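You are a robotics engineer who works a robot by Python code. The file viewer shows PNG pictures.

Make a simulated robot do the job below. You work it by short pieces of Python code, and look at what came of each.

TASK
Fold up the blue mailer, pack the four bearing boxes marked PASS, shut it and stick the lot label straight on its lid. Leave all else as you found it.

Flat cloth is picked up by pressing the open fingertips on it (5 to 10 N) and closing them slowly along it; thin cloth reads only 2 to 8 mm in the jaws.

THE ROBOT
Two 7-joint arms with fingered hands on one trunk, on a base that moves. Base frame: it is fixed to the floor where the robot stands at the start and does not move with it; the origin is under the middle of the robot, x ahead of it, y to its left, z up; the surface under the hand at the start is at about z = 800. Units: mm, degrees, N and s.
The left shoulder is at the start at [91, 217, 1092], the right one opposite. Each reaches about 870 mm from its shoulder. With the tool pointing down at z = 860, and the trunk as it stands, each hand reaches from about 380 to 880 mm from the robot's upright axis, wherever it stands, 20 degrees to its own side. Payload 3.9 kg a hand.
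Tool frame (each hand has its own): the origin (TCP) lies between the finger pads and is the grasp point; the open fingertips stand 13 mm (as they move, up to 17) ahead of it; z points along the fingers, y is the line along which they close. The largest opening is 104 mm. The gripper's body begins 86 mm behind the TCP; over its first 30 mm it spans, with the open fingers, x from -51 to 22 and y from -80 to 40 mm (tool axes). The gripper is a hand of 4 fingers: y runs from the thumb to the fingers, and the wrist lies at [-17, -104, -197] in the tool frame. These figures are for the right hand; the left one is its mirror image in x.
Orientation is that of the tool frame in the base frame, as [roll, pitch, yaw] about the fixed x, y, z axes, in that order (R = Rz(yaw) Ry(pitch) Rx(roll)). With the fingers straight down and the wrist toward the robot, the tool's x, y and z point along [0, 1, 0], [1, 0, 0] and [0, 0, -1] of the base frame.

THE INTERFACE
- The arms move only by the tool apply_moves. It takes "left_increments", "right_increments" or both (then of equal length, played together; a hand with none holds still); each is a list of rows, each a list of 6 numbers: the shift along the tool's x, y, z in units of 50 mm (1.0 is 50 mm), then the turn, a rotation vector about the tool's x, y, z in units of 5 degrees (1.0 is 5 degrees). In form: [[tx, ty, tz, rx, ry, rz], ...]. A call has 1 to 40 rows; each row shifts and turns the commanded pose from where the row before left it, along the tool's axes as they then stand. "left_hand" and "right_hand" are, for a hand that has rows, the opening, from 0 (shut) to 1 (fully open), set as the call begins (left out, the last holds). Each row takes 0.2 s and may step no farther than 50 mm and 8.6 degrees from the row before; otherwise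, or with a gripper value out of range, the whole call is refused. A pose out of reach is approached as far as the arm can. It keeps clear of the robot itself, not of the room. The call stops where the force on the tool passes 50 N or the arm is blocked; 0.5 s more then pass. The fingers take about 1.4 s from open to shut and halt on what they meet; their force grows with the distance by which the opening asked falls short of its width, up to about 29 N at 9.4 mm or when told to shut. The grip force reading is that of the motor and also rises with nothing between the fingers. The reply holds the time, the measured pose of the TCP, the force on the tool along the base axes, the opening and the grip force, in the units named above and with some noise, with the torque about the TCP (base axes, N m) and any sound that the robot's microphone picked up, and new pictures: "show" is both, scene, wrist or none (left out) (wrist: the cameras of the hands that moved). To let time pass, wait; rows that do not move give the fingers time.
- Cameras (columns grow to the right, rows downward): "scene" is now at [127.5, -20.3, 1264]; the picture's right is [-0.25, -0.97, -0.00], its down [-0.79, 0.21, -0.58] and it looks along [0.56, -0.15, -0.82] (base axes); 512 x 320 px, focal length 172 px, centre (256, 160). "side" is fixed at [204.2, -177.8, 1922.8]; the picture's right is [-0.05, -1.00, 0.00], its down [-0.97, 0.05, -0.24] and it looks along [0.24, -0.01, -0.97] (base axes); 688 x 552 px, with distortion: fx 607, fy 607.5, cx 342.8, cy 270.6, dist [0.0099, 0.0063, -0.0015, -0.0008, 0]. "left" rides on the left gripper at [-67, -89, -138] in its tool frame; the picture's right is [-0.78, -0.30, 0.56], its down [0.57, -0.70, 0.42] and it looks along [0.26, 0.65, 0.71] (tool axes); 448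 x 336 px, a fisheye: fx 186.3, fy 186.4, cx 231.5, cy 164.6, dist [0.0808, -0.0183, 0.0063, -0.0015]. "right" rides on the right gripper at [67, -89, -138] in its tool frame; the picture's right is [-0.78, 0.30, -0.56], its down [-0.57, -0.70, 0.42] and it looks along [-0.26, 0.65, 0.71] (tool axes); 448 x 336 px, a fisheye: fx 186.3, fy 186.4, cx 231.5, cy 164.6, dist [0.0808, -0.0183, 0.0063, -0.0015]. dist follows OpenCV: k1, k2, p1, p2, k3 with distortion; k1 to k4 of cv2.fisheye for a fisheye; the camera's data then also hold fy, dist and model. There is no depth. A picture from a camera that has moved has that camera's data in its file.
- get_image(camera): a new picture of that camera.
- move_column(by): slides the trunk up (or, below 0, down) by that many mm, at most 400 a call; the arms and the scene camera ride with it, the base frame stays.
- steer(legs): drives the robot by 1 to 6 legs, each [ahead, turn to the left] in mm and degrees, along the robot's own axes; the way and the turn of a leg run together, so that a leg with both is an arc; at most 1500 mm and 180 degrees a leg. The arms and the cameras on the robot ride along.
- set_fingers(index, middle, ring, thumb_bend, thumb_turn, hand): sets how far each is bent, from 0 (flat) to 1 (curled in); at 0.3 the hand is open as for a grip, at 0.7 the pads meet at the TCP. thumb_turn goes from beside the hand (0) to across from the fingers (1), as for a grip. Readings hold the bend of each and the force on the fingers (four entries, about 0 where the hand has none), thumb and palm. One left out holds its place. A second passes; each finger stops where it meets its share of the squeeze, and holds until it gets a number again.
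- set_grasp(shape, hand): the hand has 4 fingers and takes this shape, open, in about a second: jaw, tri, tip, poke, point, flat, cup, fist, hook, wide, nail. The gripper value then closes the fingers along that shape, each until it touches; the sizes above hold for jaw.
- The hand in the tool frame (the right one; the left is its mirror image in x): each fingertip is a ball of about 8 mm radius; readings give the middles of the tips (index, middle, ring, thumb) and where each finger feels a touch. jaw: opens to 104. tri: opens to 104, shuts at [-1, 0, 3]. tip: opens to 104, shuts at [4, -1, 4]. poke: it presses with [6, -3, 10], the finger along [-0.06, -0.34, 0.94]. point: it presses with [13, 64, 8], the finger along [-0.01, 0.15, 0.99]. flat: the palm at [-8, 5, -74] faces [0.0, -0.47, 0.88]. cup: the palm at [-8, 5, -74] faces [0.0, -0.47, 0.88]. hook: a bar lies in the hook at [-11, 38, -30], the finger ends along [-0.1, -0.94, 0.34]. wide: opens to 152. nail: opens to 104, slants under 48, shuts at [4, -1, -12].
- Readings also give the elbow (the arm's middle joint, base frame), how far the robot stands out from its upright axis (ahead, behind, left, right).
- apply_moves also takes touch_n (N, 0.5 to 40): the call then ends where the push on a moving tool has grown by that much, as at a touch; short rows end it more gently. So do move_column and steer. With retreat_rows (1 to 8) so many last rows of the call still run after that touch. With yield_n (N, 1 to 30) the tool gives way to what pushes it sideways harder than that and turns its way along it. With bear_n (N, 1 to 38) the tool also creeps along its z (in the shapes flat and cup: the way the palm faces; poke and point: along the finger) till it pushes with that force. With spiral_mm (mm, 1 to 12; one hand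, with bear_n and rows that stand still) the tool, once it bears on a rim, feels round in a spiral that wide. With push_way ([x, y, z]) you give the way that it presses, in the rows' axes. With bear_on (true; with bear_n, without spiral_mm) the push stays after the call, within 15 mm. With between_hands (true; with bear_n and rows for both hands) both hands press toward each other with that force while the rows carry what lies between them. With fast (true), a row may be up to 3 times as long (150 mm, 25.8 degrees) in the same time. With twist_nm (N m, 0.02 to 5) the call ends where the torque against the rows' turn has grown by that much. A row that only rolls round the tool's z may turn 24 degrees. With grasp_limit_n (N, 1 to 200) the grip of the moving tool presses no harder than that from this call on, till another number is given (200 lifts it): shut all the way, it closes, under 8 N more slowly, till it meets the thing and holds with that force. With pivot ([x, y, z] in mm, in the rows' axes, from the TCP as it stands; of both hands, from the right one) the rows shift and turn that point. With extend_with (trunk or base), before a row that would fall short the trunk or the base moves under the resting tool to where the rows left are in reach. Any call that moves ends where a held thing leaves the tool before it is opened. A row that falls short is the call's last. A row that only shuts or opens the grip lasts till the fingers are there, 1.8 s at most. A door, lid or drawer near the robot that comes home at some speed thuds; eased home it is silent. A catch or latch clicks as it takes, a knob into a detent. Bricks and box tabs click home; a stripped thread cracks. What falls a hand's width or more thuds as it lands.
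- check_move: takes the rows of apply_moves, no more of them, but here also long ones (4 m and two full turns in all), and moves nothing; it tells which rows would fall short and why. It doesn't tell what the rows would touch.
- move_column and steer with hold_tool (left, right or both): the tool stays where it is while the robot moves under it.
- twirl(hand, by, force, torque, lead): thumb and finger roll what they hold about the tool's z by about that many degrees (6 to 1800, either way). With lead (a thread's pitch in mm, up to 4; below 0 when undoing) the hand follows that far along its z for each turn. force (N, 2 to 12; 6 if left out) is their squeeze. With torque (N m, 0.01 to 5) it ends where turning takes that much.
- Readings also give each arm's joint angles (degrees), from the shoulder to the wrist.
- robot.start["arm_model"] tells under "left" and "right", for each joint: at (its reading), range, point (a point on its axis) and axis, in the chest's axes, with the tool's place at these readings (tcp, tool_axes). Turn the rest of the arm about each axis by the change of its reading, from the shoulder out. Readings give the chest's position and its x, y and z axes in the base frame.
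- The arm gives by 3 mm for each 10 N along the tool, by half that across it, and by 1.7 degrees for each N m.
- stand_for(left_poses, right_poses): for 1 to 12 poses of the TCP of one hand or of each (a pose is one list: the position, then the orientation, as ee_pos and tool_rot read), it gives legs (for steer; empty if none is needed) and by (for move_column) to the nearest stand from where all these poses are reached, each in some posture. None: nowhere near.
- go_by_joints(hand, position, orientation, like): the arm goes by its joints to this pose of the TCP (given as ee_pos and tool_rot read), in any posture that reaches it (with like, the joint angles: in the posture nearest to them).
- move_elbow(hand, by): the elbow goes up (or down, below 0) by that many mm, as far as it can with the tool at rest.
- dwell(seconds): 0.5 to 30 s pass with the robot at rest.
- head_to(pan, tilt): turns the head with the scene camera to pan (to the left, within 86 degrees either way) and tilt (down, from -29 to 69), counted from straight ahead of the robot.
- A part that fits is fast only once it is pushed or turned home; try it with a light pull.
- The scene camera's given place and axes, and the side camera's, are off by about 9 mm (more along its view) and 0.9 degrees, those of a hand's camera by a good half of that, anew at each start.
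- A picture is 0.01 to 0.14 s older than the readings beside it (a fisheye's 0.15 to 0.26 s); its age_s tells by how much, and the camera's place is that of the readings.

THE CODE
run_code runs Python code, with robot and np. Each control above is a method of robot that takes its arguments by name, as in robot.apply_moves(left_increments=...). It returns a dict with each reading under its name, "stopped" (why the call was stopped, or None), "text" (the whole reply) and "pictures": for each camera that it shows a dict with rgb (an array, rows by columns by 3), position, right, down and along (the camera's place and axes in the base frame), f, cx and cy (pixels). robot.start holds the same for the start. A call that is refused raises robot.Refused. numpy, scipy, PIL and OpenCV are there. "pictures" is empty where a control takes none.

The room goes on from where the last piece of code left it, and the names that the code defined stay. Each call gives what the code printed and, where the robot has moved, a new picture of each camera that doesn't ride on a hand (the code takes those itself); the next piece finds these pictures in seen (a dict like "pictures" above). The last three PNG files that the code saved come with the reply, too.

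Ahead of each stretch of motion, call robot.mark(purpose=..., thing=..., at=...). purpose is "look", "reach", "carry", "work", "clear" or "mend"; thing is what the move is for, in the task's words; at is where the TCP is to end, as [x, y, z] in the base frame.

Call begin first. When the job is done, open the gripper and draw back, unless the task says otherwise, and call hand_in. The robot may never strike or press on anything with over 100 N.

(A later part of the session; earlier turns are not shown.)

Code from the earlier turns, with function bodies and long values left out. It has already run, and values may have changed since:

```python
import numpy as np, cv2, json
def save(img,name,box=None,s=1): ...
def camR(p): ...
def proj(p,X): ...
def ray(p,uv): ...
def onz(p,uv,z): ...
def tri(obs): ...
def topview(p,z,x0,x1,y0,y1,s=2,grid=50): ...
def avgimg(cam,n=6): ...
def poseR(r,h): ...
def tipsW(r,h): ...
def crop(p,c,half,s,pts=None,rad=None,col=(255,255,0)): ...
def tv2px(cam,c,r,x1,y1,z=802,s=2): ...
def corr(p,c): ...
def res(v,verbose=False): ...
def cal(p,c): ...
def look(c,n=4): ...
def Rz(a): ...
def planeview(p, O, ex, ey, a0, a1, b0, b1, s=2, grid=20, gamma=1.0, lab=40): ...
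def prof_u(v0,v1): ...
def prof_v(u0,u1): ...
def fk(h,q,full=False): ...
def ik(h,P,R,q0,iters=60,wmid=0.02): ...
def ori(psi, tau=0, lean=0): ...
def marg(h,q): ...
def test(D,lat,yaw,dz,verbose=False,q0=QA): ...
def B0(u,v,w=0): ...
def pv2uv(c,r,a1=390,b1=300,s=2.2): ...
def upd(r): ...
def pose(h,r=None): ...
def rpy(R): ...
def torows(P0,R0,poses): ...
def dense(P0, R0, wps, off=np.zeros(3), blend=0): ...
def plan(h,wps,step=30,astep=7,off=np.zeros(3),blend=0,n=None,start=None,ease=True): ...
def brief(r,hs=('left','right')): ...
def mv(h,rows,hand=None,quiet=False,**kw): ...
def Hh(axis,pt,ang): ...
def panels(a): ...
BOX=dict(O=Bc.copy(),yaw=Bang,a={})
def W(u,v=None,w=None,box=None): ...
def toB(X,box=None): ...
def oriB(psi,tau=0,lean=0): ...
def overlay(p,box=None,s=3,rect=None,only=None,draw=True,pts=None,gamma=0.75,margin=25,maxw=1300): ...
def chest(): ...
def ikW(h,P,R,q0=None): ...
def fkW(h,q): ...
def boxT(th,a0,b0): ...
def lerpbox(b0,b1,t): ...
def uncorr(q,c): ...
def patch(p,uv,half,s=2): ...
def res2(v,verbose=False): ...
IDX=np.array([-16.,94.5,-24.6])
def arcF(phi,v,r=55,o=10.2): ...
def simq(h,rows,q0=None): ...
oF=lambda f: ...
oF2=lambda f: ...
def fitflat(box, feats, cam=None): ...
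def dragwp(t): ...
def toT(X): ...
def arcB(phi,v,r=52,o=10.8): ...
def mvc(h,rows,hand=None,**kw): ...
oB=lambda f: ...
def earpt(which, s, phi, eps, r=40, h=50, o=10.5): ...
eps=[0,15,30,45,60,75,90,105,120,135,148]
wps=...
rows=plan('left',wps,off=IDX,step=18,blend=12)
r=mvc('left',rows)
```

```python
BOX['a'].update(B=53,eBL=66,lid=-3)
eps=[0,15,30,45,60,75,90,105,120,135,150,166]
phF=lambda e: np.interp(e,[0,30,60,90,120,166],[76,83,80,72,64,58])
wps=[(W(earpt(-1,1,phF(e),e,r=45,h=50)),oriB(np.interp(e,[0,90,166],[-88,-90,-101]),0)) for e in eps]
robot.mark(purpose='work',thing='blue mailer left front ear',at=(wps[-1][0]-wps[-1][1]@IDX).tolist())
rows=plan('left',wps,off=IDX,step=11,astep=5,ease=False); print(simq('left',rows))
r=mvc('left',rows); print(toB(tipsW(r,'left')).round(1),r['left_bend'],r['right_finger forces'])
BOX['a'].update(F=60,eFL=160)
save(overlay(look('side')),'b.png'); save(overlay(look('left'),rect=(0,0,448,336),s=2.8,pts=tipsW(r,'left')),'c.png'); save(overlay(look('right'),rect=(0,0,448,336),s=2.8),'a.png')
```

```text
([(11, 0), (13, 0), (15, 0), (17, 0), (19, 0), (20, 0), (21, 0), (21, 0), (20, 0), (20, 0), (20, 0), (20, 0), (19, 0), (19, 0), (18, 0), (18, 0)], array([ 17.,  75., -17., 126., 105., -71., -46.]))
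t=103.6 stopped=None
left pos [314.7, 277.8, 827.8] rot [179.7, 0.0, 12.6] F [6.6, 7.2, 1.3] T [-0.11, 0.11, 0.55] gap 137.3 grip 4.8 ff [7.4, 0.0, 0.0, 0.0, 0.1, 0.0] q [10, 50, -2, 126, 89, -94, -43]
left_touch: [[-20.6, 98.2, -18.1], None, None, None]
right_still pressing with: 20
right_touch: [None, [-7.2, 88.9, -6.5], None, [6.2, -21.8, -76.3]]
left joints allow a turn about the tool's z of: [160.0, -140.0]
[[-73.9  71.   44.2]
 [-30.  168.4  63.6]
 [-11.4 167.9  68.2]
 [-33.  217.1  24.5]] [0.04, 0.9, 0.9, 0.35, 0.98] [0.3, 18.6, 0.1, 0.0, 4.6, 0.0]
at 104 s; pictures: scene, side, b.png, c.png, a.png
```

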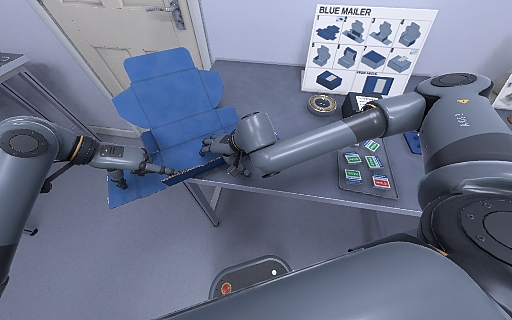

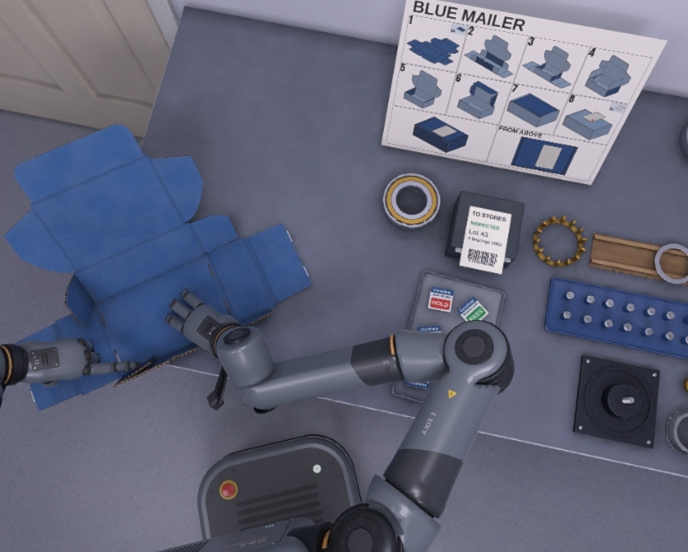

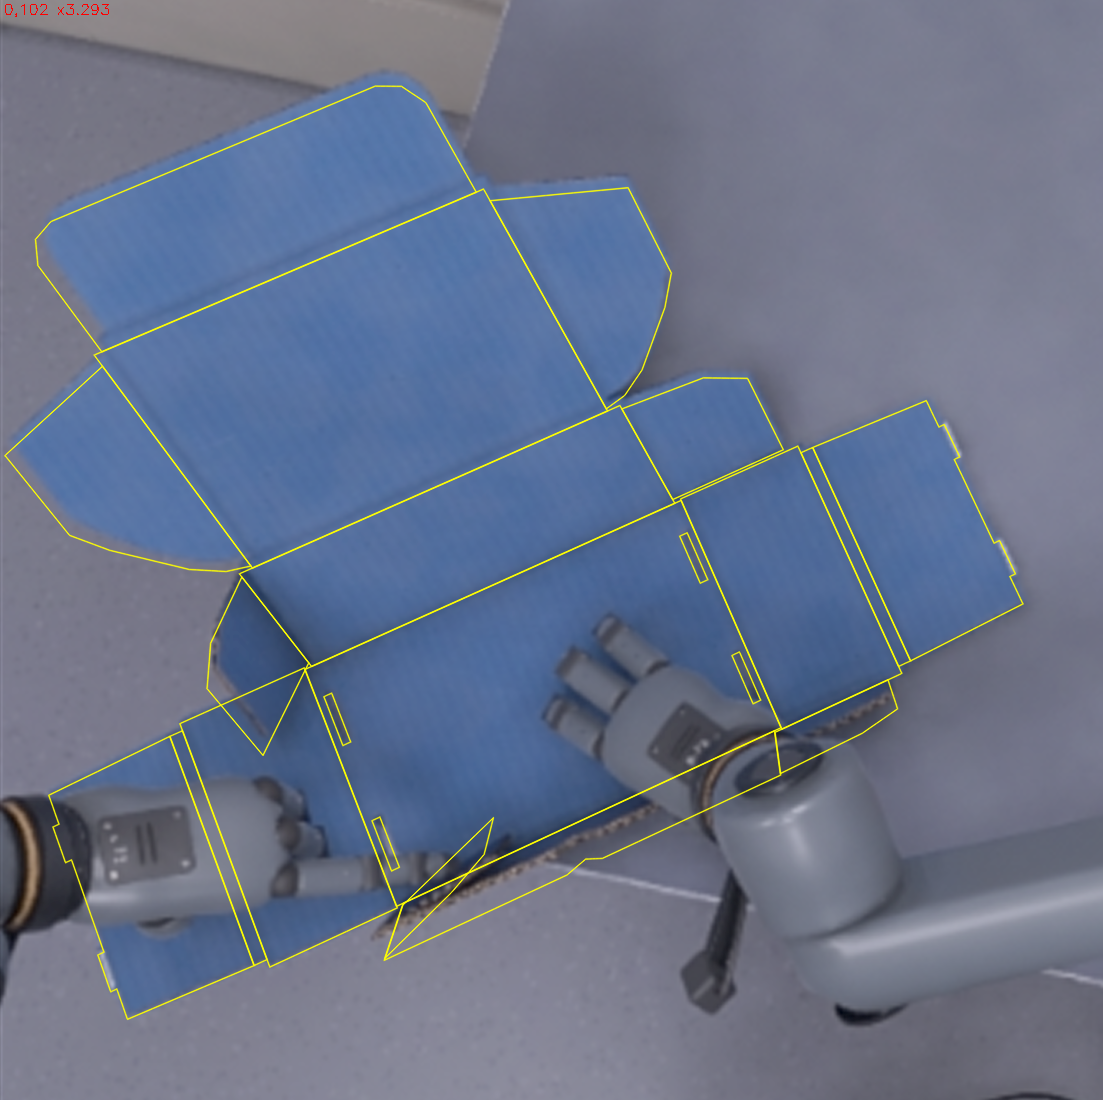

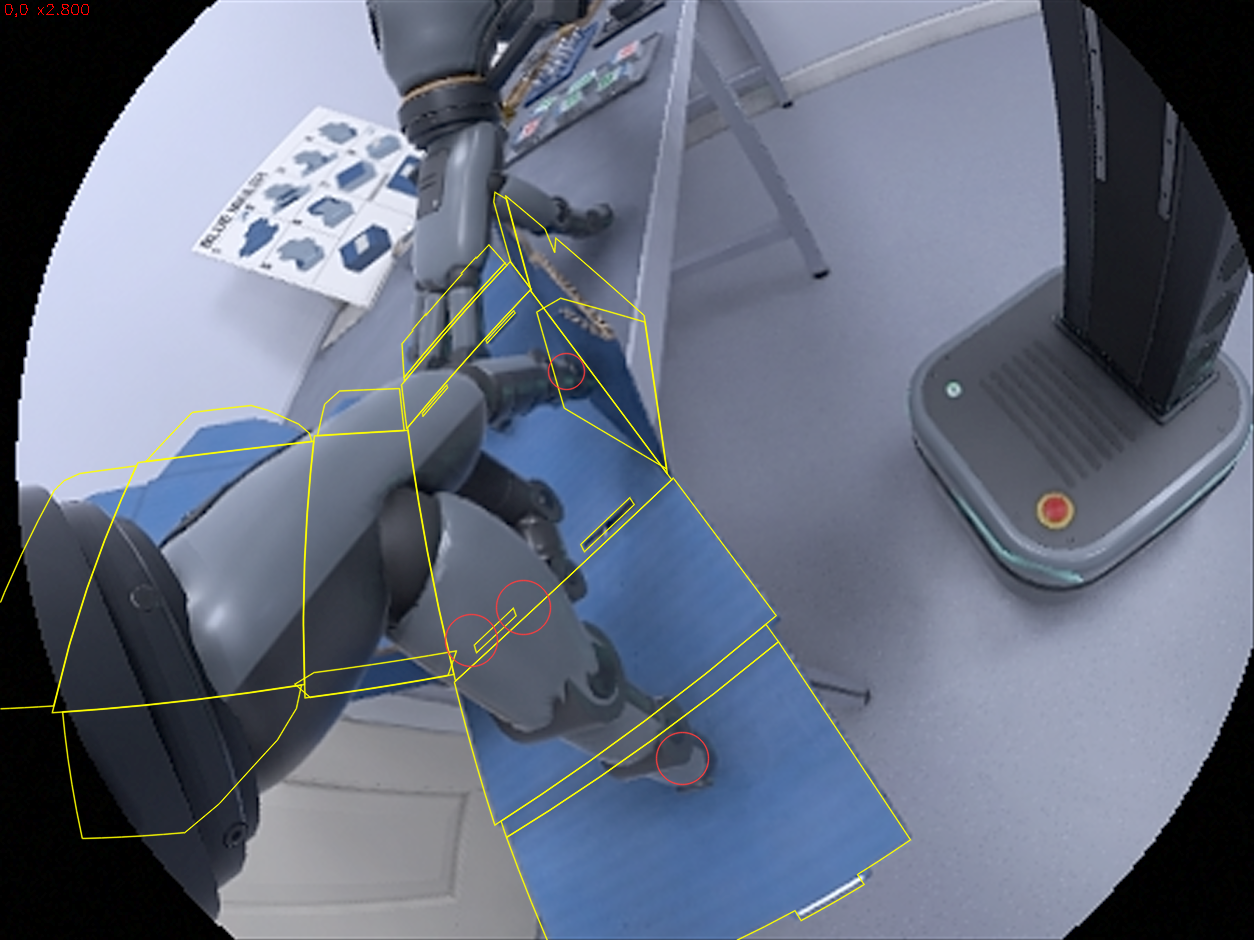

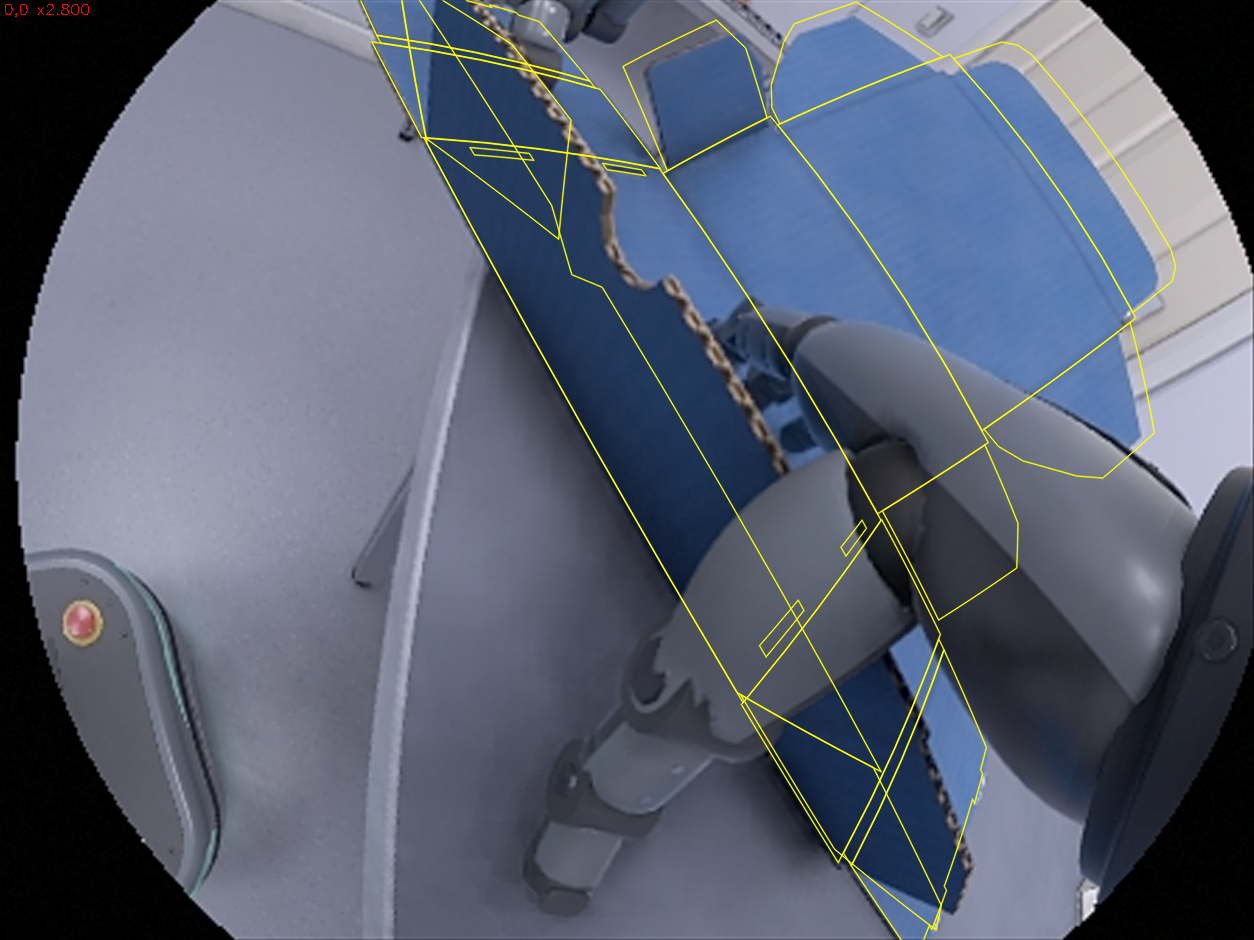

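```python
wps=[(W(earpt(-1,1,72,e,r=45,h=50)),oriB(ps_,0)) for e,ps_ in [(150,-99),(130,-96),(110,-93),(90,-90),(70,-90)]]+[(W(-35,175,62),oriB(-90,3))]
robot.mark(purpose='clear',thing='blue mailer left front ear',at=(wps[-1][0]-wps[-1][1]@IDX).tolist())
r=mvc('left',plan('left',wps,off=IDX,step=15,blend=8,ease=False),quiet=True)
FT_=np.array([0,39.5,4.])
wps=[(W(-12,300,40),oriB(-90,30)),(W(-5,303,-5),oriB(-90,56)),(W(-5,288,-30),oriB(-90,60))]
rows=plan('left',wps,off=FT_,step=20,astep=6,blend=20); print(simq('left',rows))
robot.mark(purpose='reach',thing='blue mailer left side wall',at=(wps[-1][0]-wps[-1][1]@FT_).tolist())
r=mvc('left',rows,hand=0.62); print(toB(tipsW(r,'left')).round(1),r['left_fingertips'],r['left_shape'],r['right_finger forces'])
BOX['a'].update(F=72,eFL=85,B=50,eBL=72)
save(overlay(look('side')),'b.png'); save(overlay(look('left'),rect=(0,0,448,336),s=2.8,pts=tipsW(r,'left')),'c.png'); save(overlay(look('scene')),'a.png')
```

```text
([(28, 0), (31, 0), (32, 0), (28, 0), (25, 0), (22, 0), (19, 0), (17, 0), (14, 0), (11, 0), (8, 0), (7, 0), (7, 0)], array([   7.,   40.,   20.,   61.,  130., -108.,  -93.]))
t=109.1 stopped=None
left pos [291.1, 434.1, 740.1] rot [120.2, 0.0, 22.4] F [-0.6, -0.2, 0.2] T [0.01, 0.0, -0.02] gap 65.7 grip 0.2 ff [0.0, 0.0, 0.1, 0.0, 0.1, 0.0] q [8, 37, 24, 62, 126, -110, -91]
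right_still pressing with: 20
right_touch: [None, [-7.2, 88.2, -6.4], None, [4.9, -20.6, -77.2]]
left joints allow a turn about the tool's z of: [20.0, -270.0]
[[-15.  286.7 -29.3]
 [  6.4 287.  -30.3]
 [ 28.5 289.8 -27.4]
 [ -5.2 328.7 -99.6]] [[-10.0, 40.6, 4.3], [11.4, 39.5, 4.5], [33.4, 40.6, 0.5], [-0.4, -41.3, 3.3]] jaw [0.2, 20.1, 0.1, 0.1, 0.4, 0.0]
at 109 s; pictures: scene, side, b.png, c.png, a.png
```

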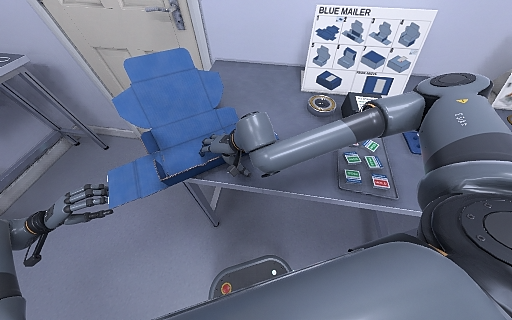

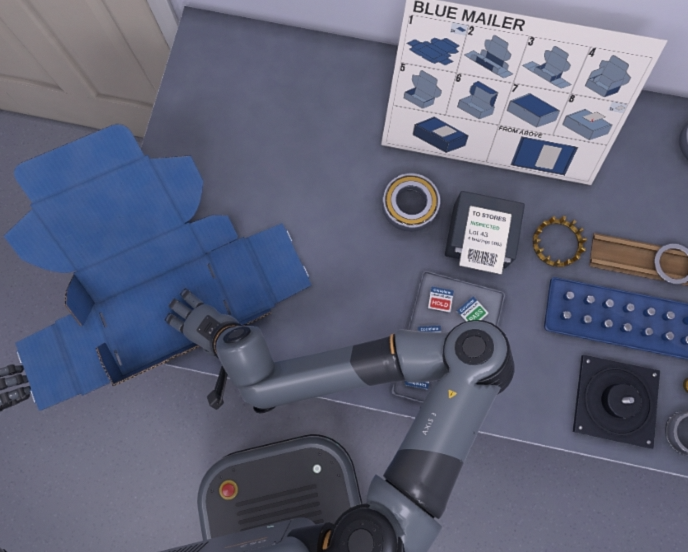

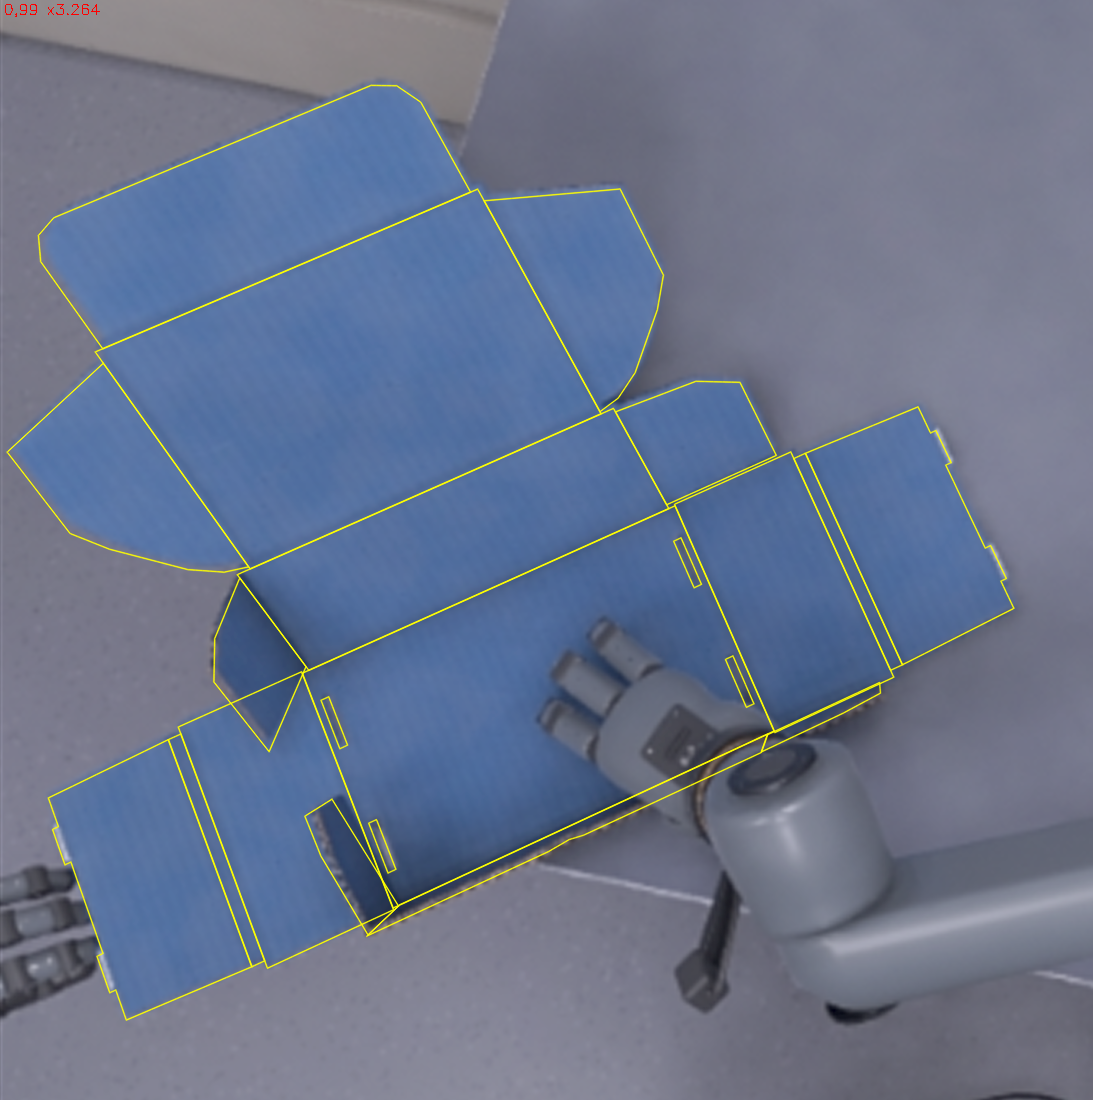

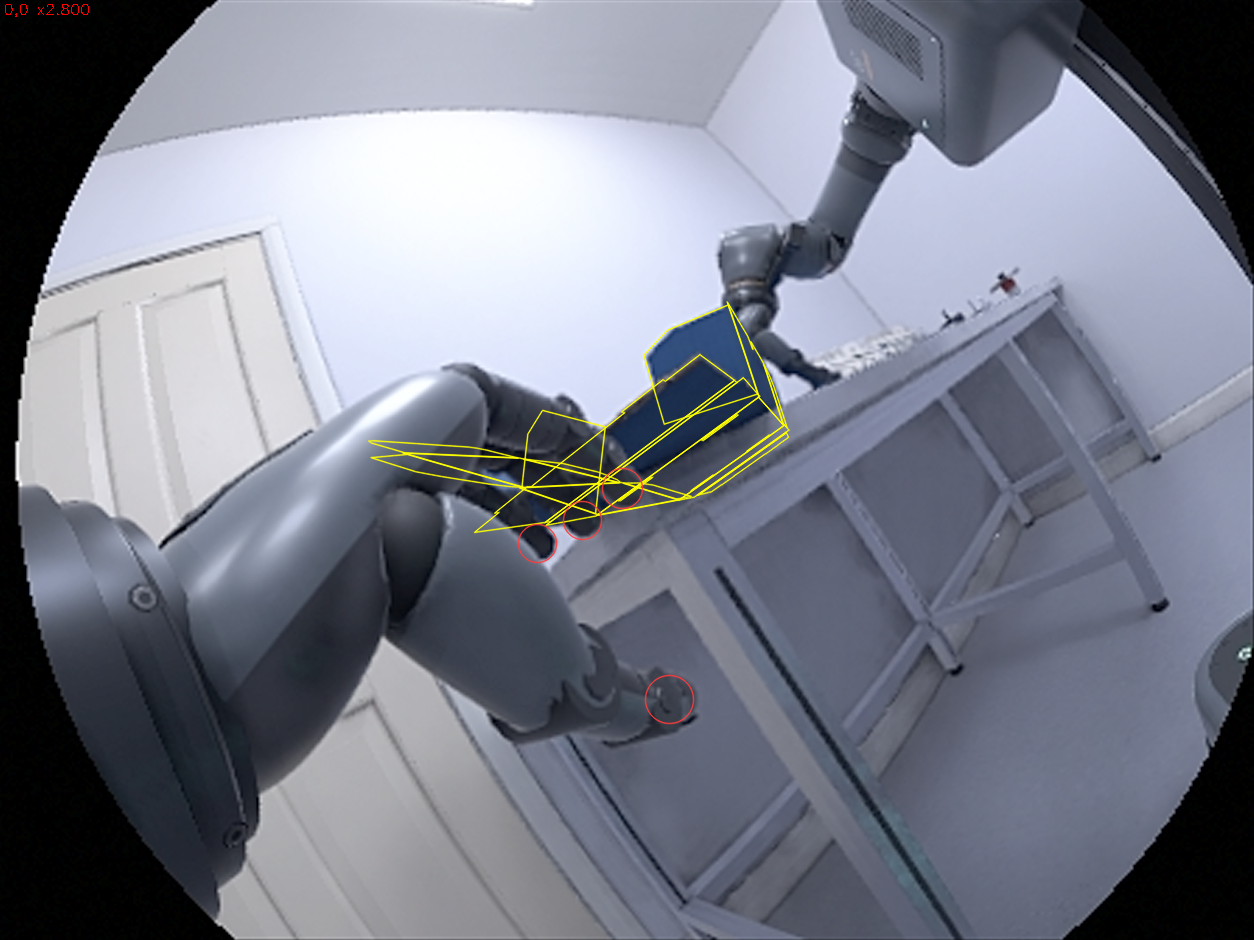

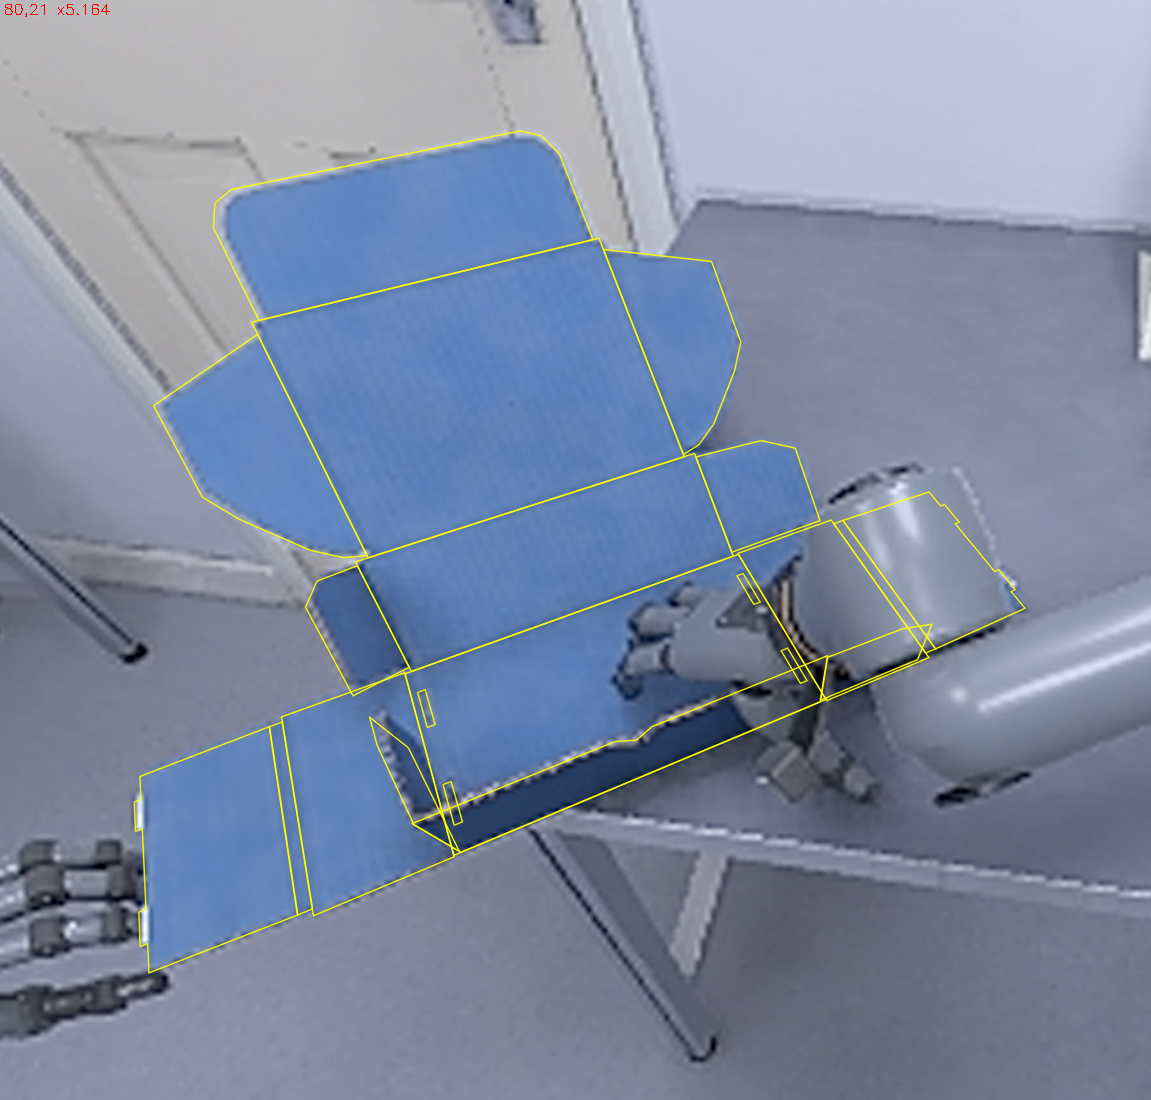

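```python
def sidept(sg,al,s_,i_,l=45,o=10.5,u=-5):
    e=lambda a:np.array([np.cos(np.radians(a)),np.sin(np.radians(a))]); t=al+s_+i_
    p=np.array([0,-1.2])+74.5*e(al)+7.5*e(al+s_)+l*e(t)+o*e(t-90)
    return np.array([u,sg*(116+p[0]),p[1]])
wps=[(W(-5,258,-22),oriB(-90,60))]+[(W(sidept(1,a,b,b)),oriB(-90,np.interp(a,[0,100],[60,52]))) for a,b in [(0,3),(10,8),(20,10),(30,10),(45,10),(60,10),(75,10),(90,11),(98,16)]]
robot.mark(purpose='work',thing='blue mailer left side wall',at=(wps[-1][0]-wps[-1][1]@FT_).tolist())
rows=plan('left',wps,off=FT_,step=15,blend=8); print(simq('left',rows))
r=mvc('left',rows); print(toB(tipsW(r,'left')).round(1),r['right_finger forces'])
BOX['a'].update(oL=98,sL=16,iL=16,eFL=98,eBL=98)
save(overlay(look('side')),'b.png'); save(overlay(look('left'),rect=(0,0,448,336),s=2.8,pts=tipsW(r,'left')),'c.png'); save(overlay(look('scene')),'a.png')
```

```text
([(8, 0), (9, 0), (11, 0), (13, 0), (14, 0), (15, 0), (16, 0), (17, 0), (18, 0), (19, 0), (20, 0), (22, 0), (23, 0), (25, 0), (26, 0), (28, 0), (29, 0), (31, 0), (33, 0), (32, 0), (31, 0), (31, 0)], array([  4.,  29.,  15., 113., 115., -79., -58.]))
t=113.9 stopped=None
left pos [367.5, 247.5, 898.9] rot [127.6, -0.1, 22.5] F [-1.1, 1.0, 0.8] T [-0.06, -0.01, 0.0] gap 65.3 grip 0.1 ff [1.7, 0.1, 0.1, 0.0, 0.1, 0.0] q [3, 36, 12, 113, 120, -74, -60]
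left_touch: [[-16.0, 42.8, 12.4], None, None, None]
right_still pressing with: 20
right_touch: [None, [-7.4, 88.5, -6.7], None, [5.1, -21.2, -76.4]]
left joints allow a turn about the tool's z of: [140.0, -190.0]
[[-16.   81.  126.1]
 [  5.4  81.5 125.2]
 [ 27.4  84.  128.5]
 [ -6.3 131.8  61.9]] [0.2, 20.1, 0.0, 0.0, 0.9, 0.1]
at 114 s; pictures: scene, side, b.png, c.png, a.png
```

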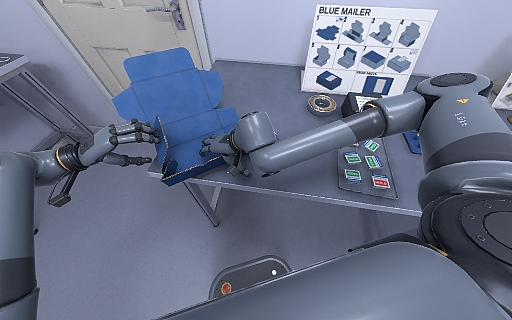

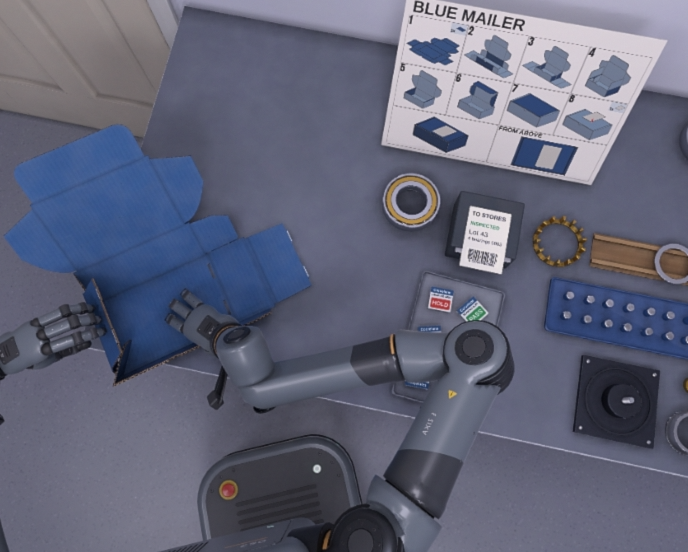

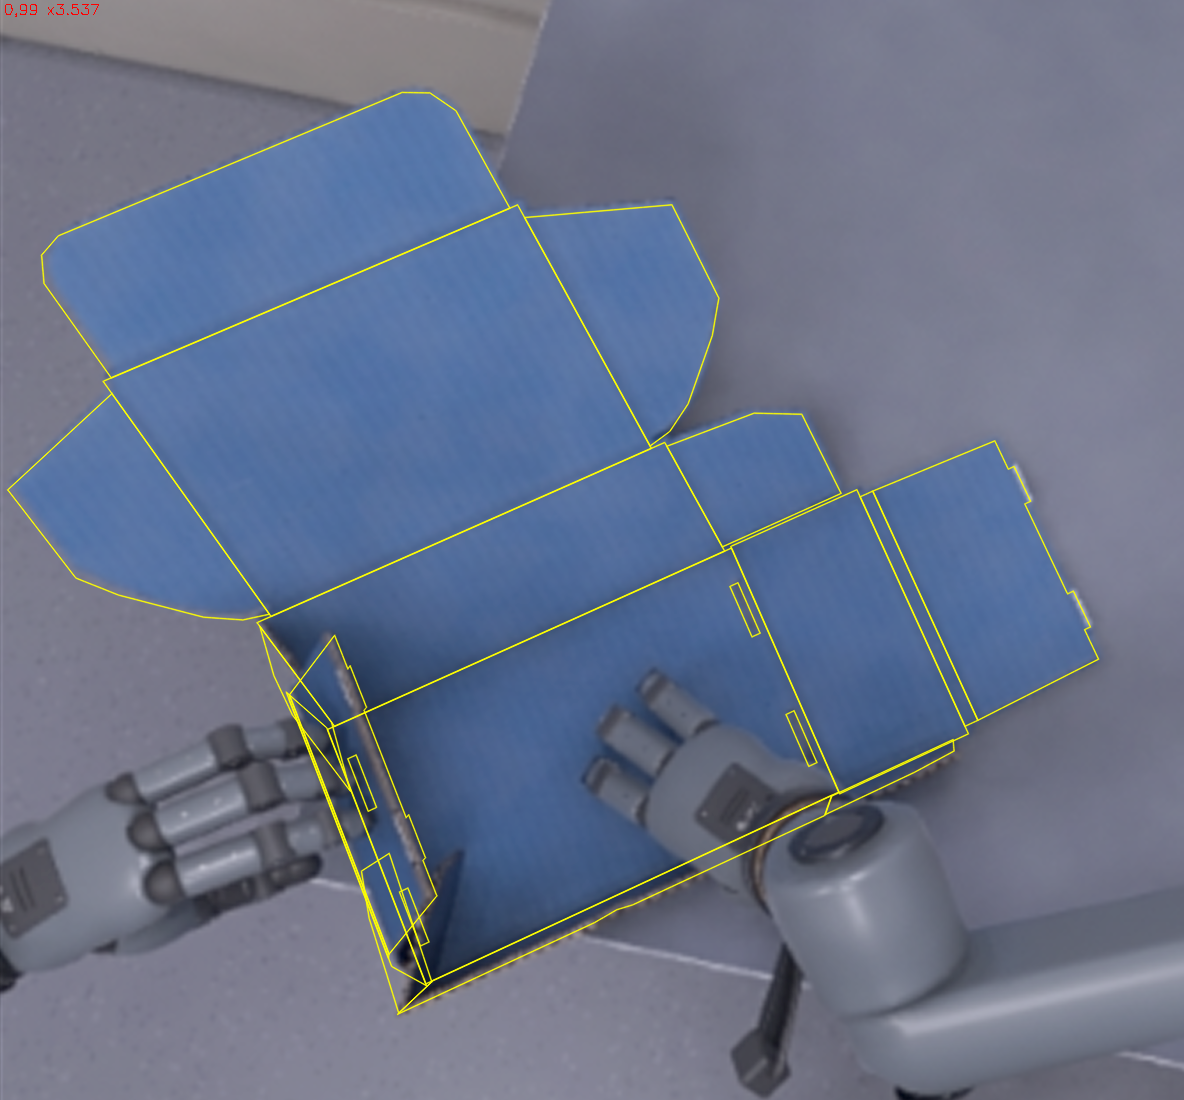

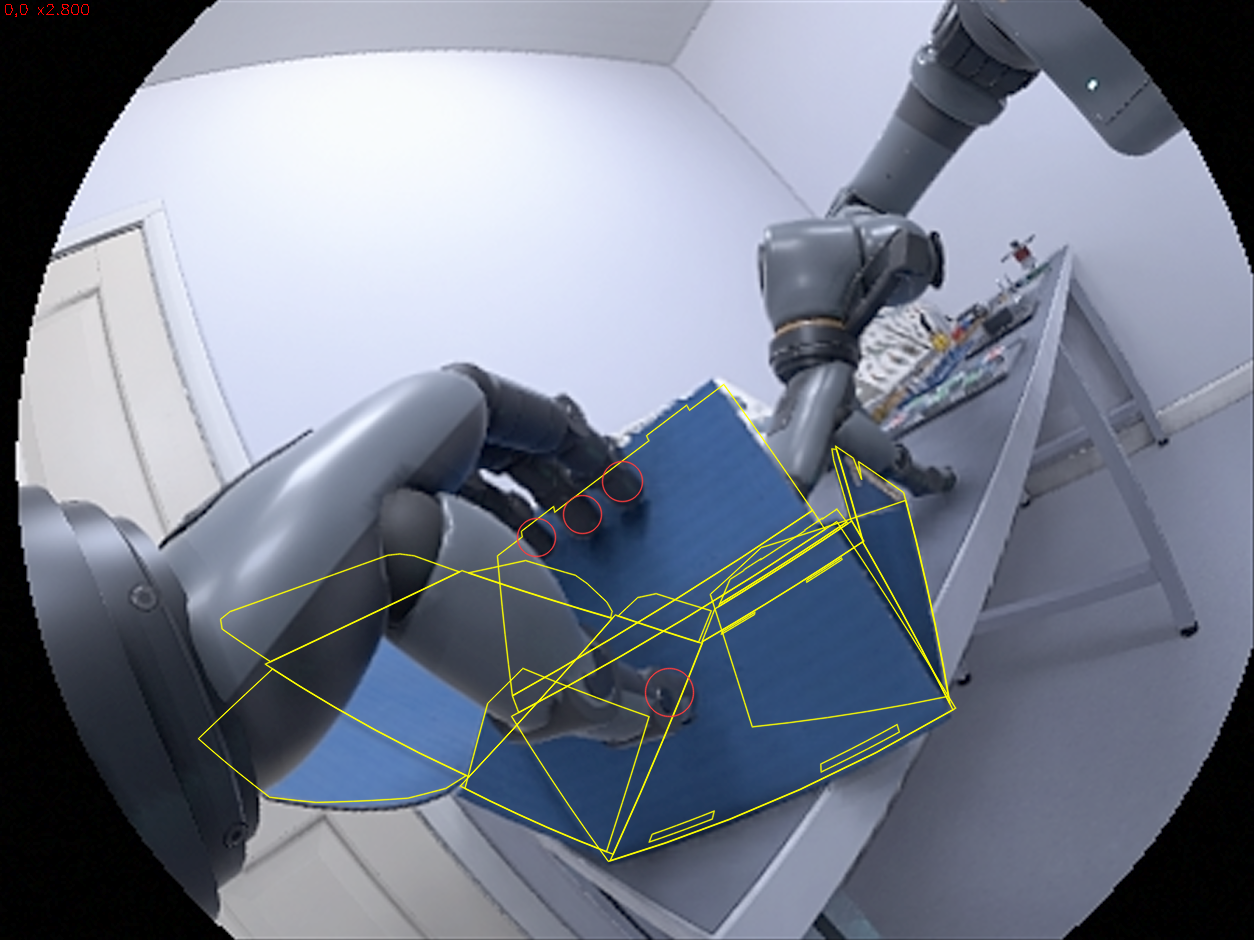

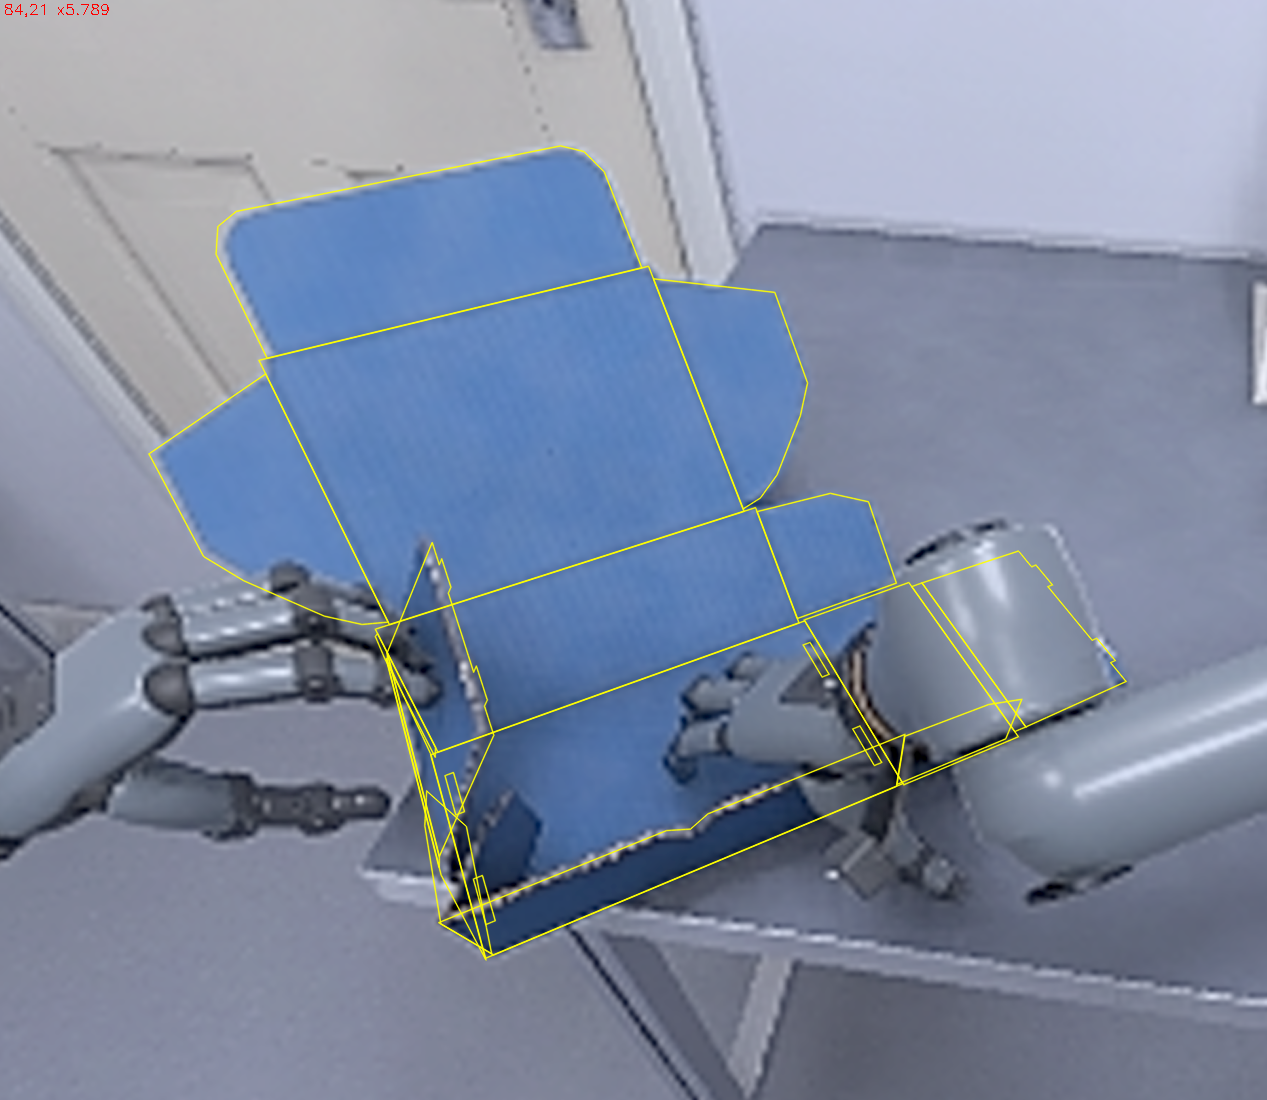

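```python
wps=[(W(sidept(1,a,b,b)),oriB(-90,np.interp(a,[0,100],[60,52]))) for a,b in [(90,11),(75,10),(60,8),(45,7)]]
robot.mark(purpose='work',thing='blue mailer left side wall',at=(wps[-1][0]-wps[-1][1]@FT_).tolist())
r=mvc('left',plan('left',wps,off=FT_,step=20,blend=8)); print(toB(tipsW(r,'left')).round(1),r['right_finger forces'])
BOX['a'].update(oL=50,sL=6,iL=6,eFL=90,eBL=72)
save(overlay(look('side')),'b.png'); save(overlay(look('left'),rect=(0,0,448,336),s=2.8,pts=tipsW(r,'left')),'c.png'); save(overlay(look('right'),rect=(0,0,448,336),s=2.8),'a.png')
```

```text
t=116.2 stopped=None
left pos [321.6, 359.3, 858.6] rot [123.7, 0.0, 23.1] F [0.4, -0.8, 0.8] T [-0.01, 0.01, 0.02] gap 66.1 grip 0.0 ff [0.0, 0.2, 0.0, 0.0, 0.0, 0.0] q [-1, 37, 24, 97, 130, -91, -71]
right_still pressing with: 20
right_touch: [None, [-7.8, 89.2, -6.7], None, [5.5, -20.5, -77.6]]
left joints allow a turn about the tool's z of: [110.0, -230.0]
[[-15.2 203.8  87.7]
 [  6.2 204.5  86.7]
 [ 28.2 207.4  89.8]
 [ -6.  250.2  20.1]] [0.2, 20.2, 0.1, 0.0, 0.5, 0.0]
at 116 s; pictures: scene, side, b.png, c.png, a.png
```

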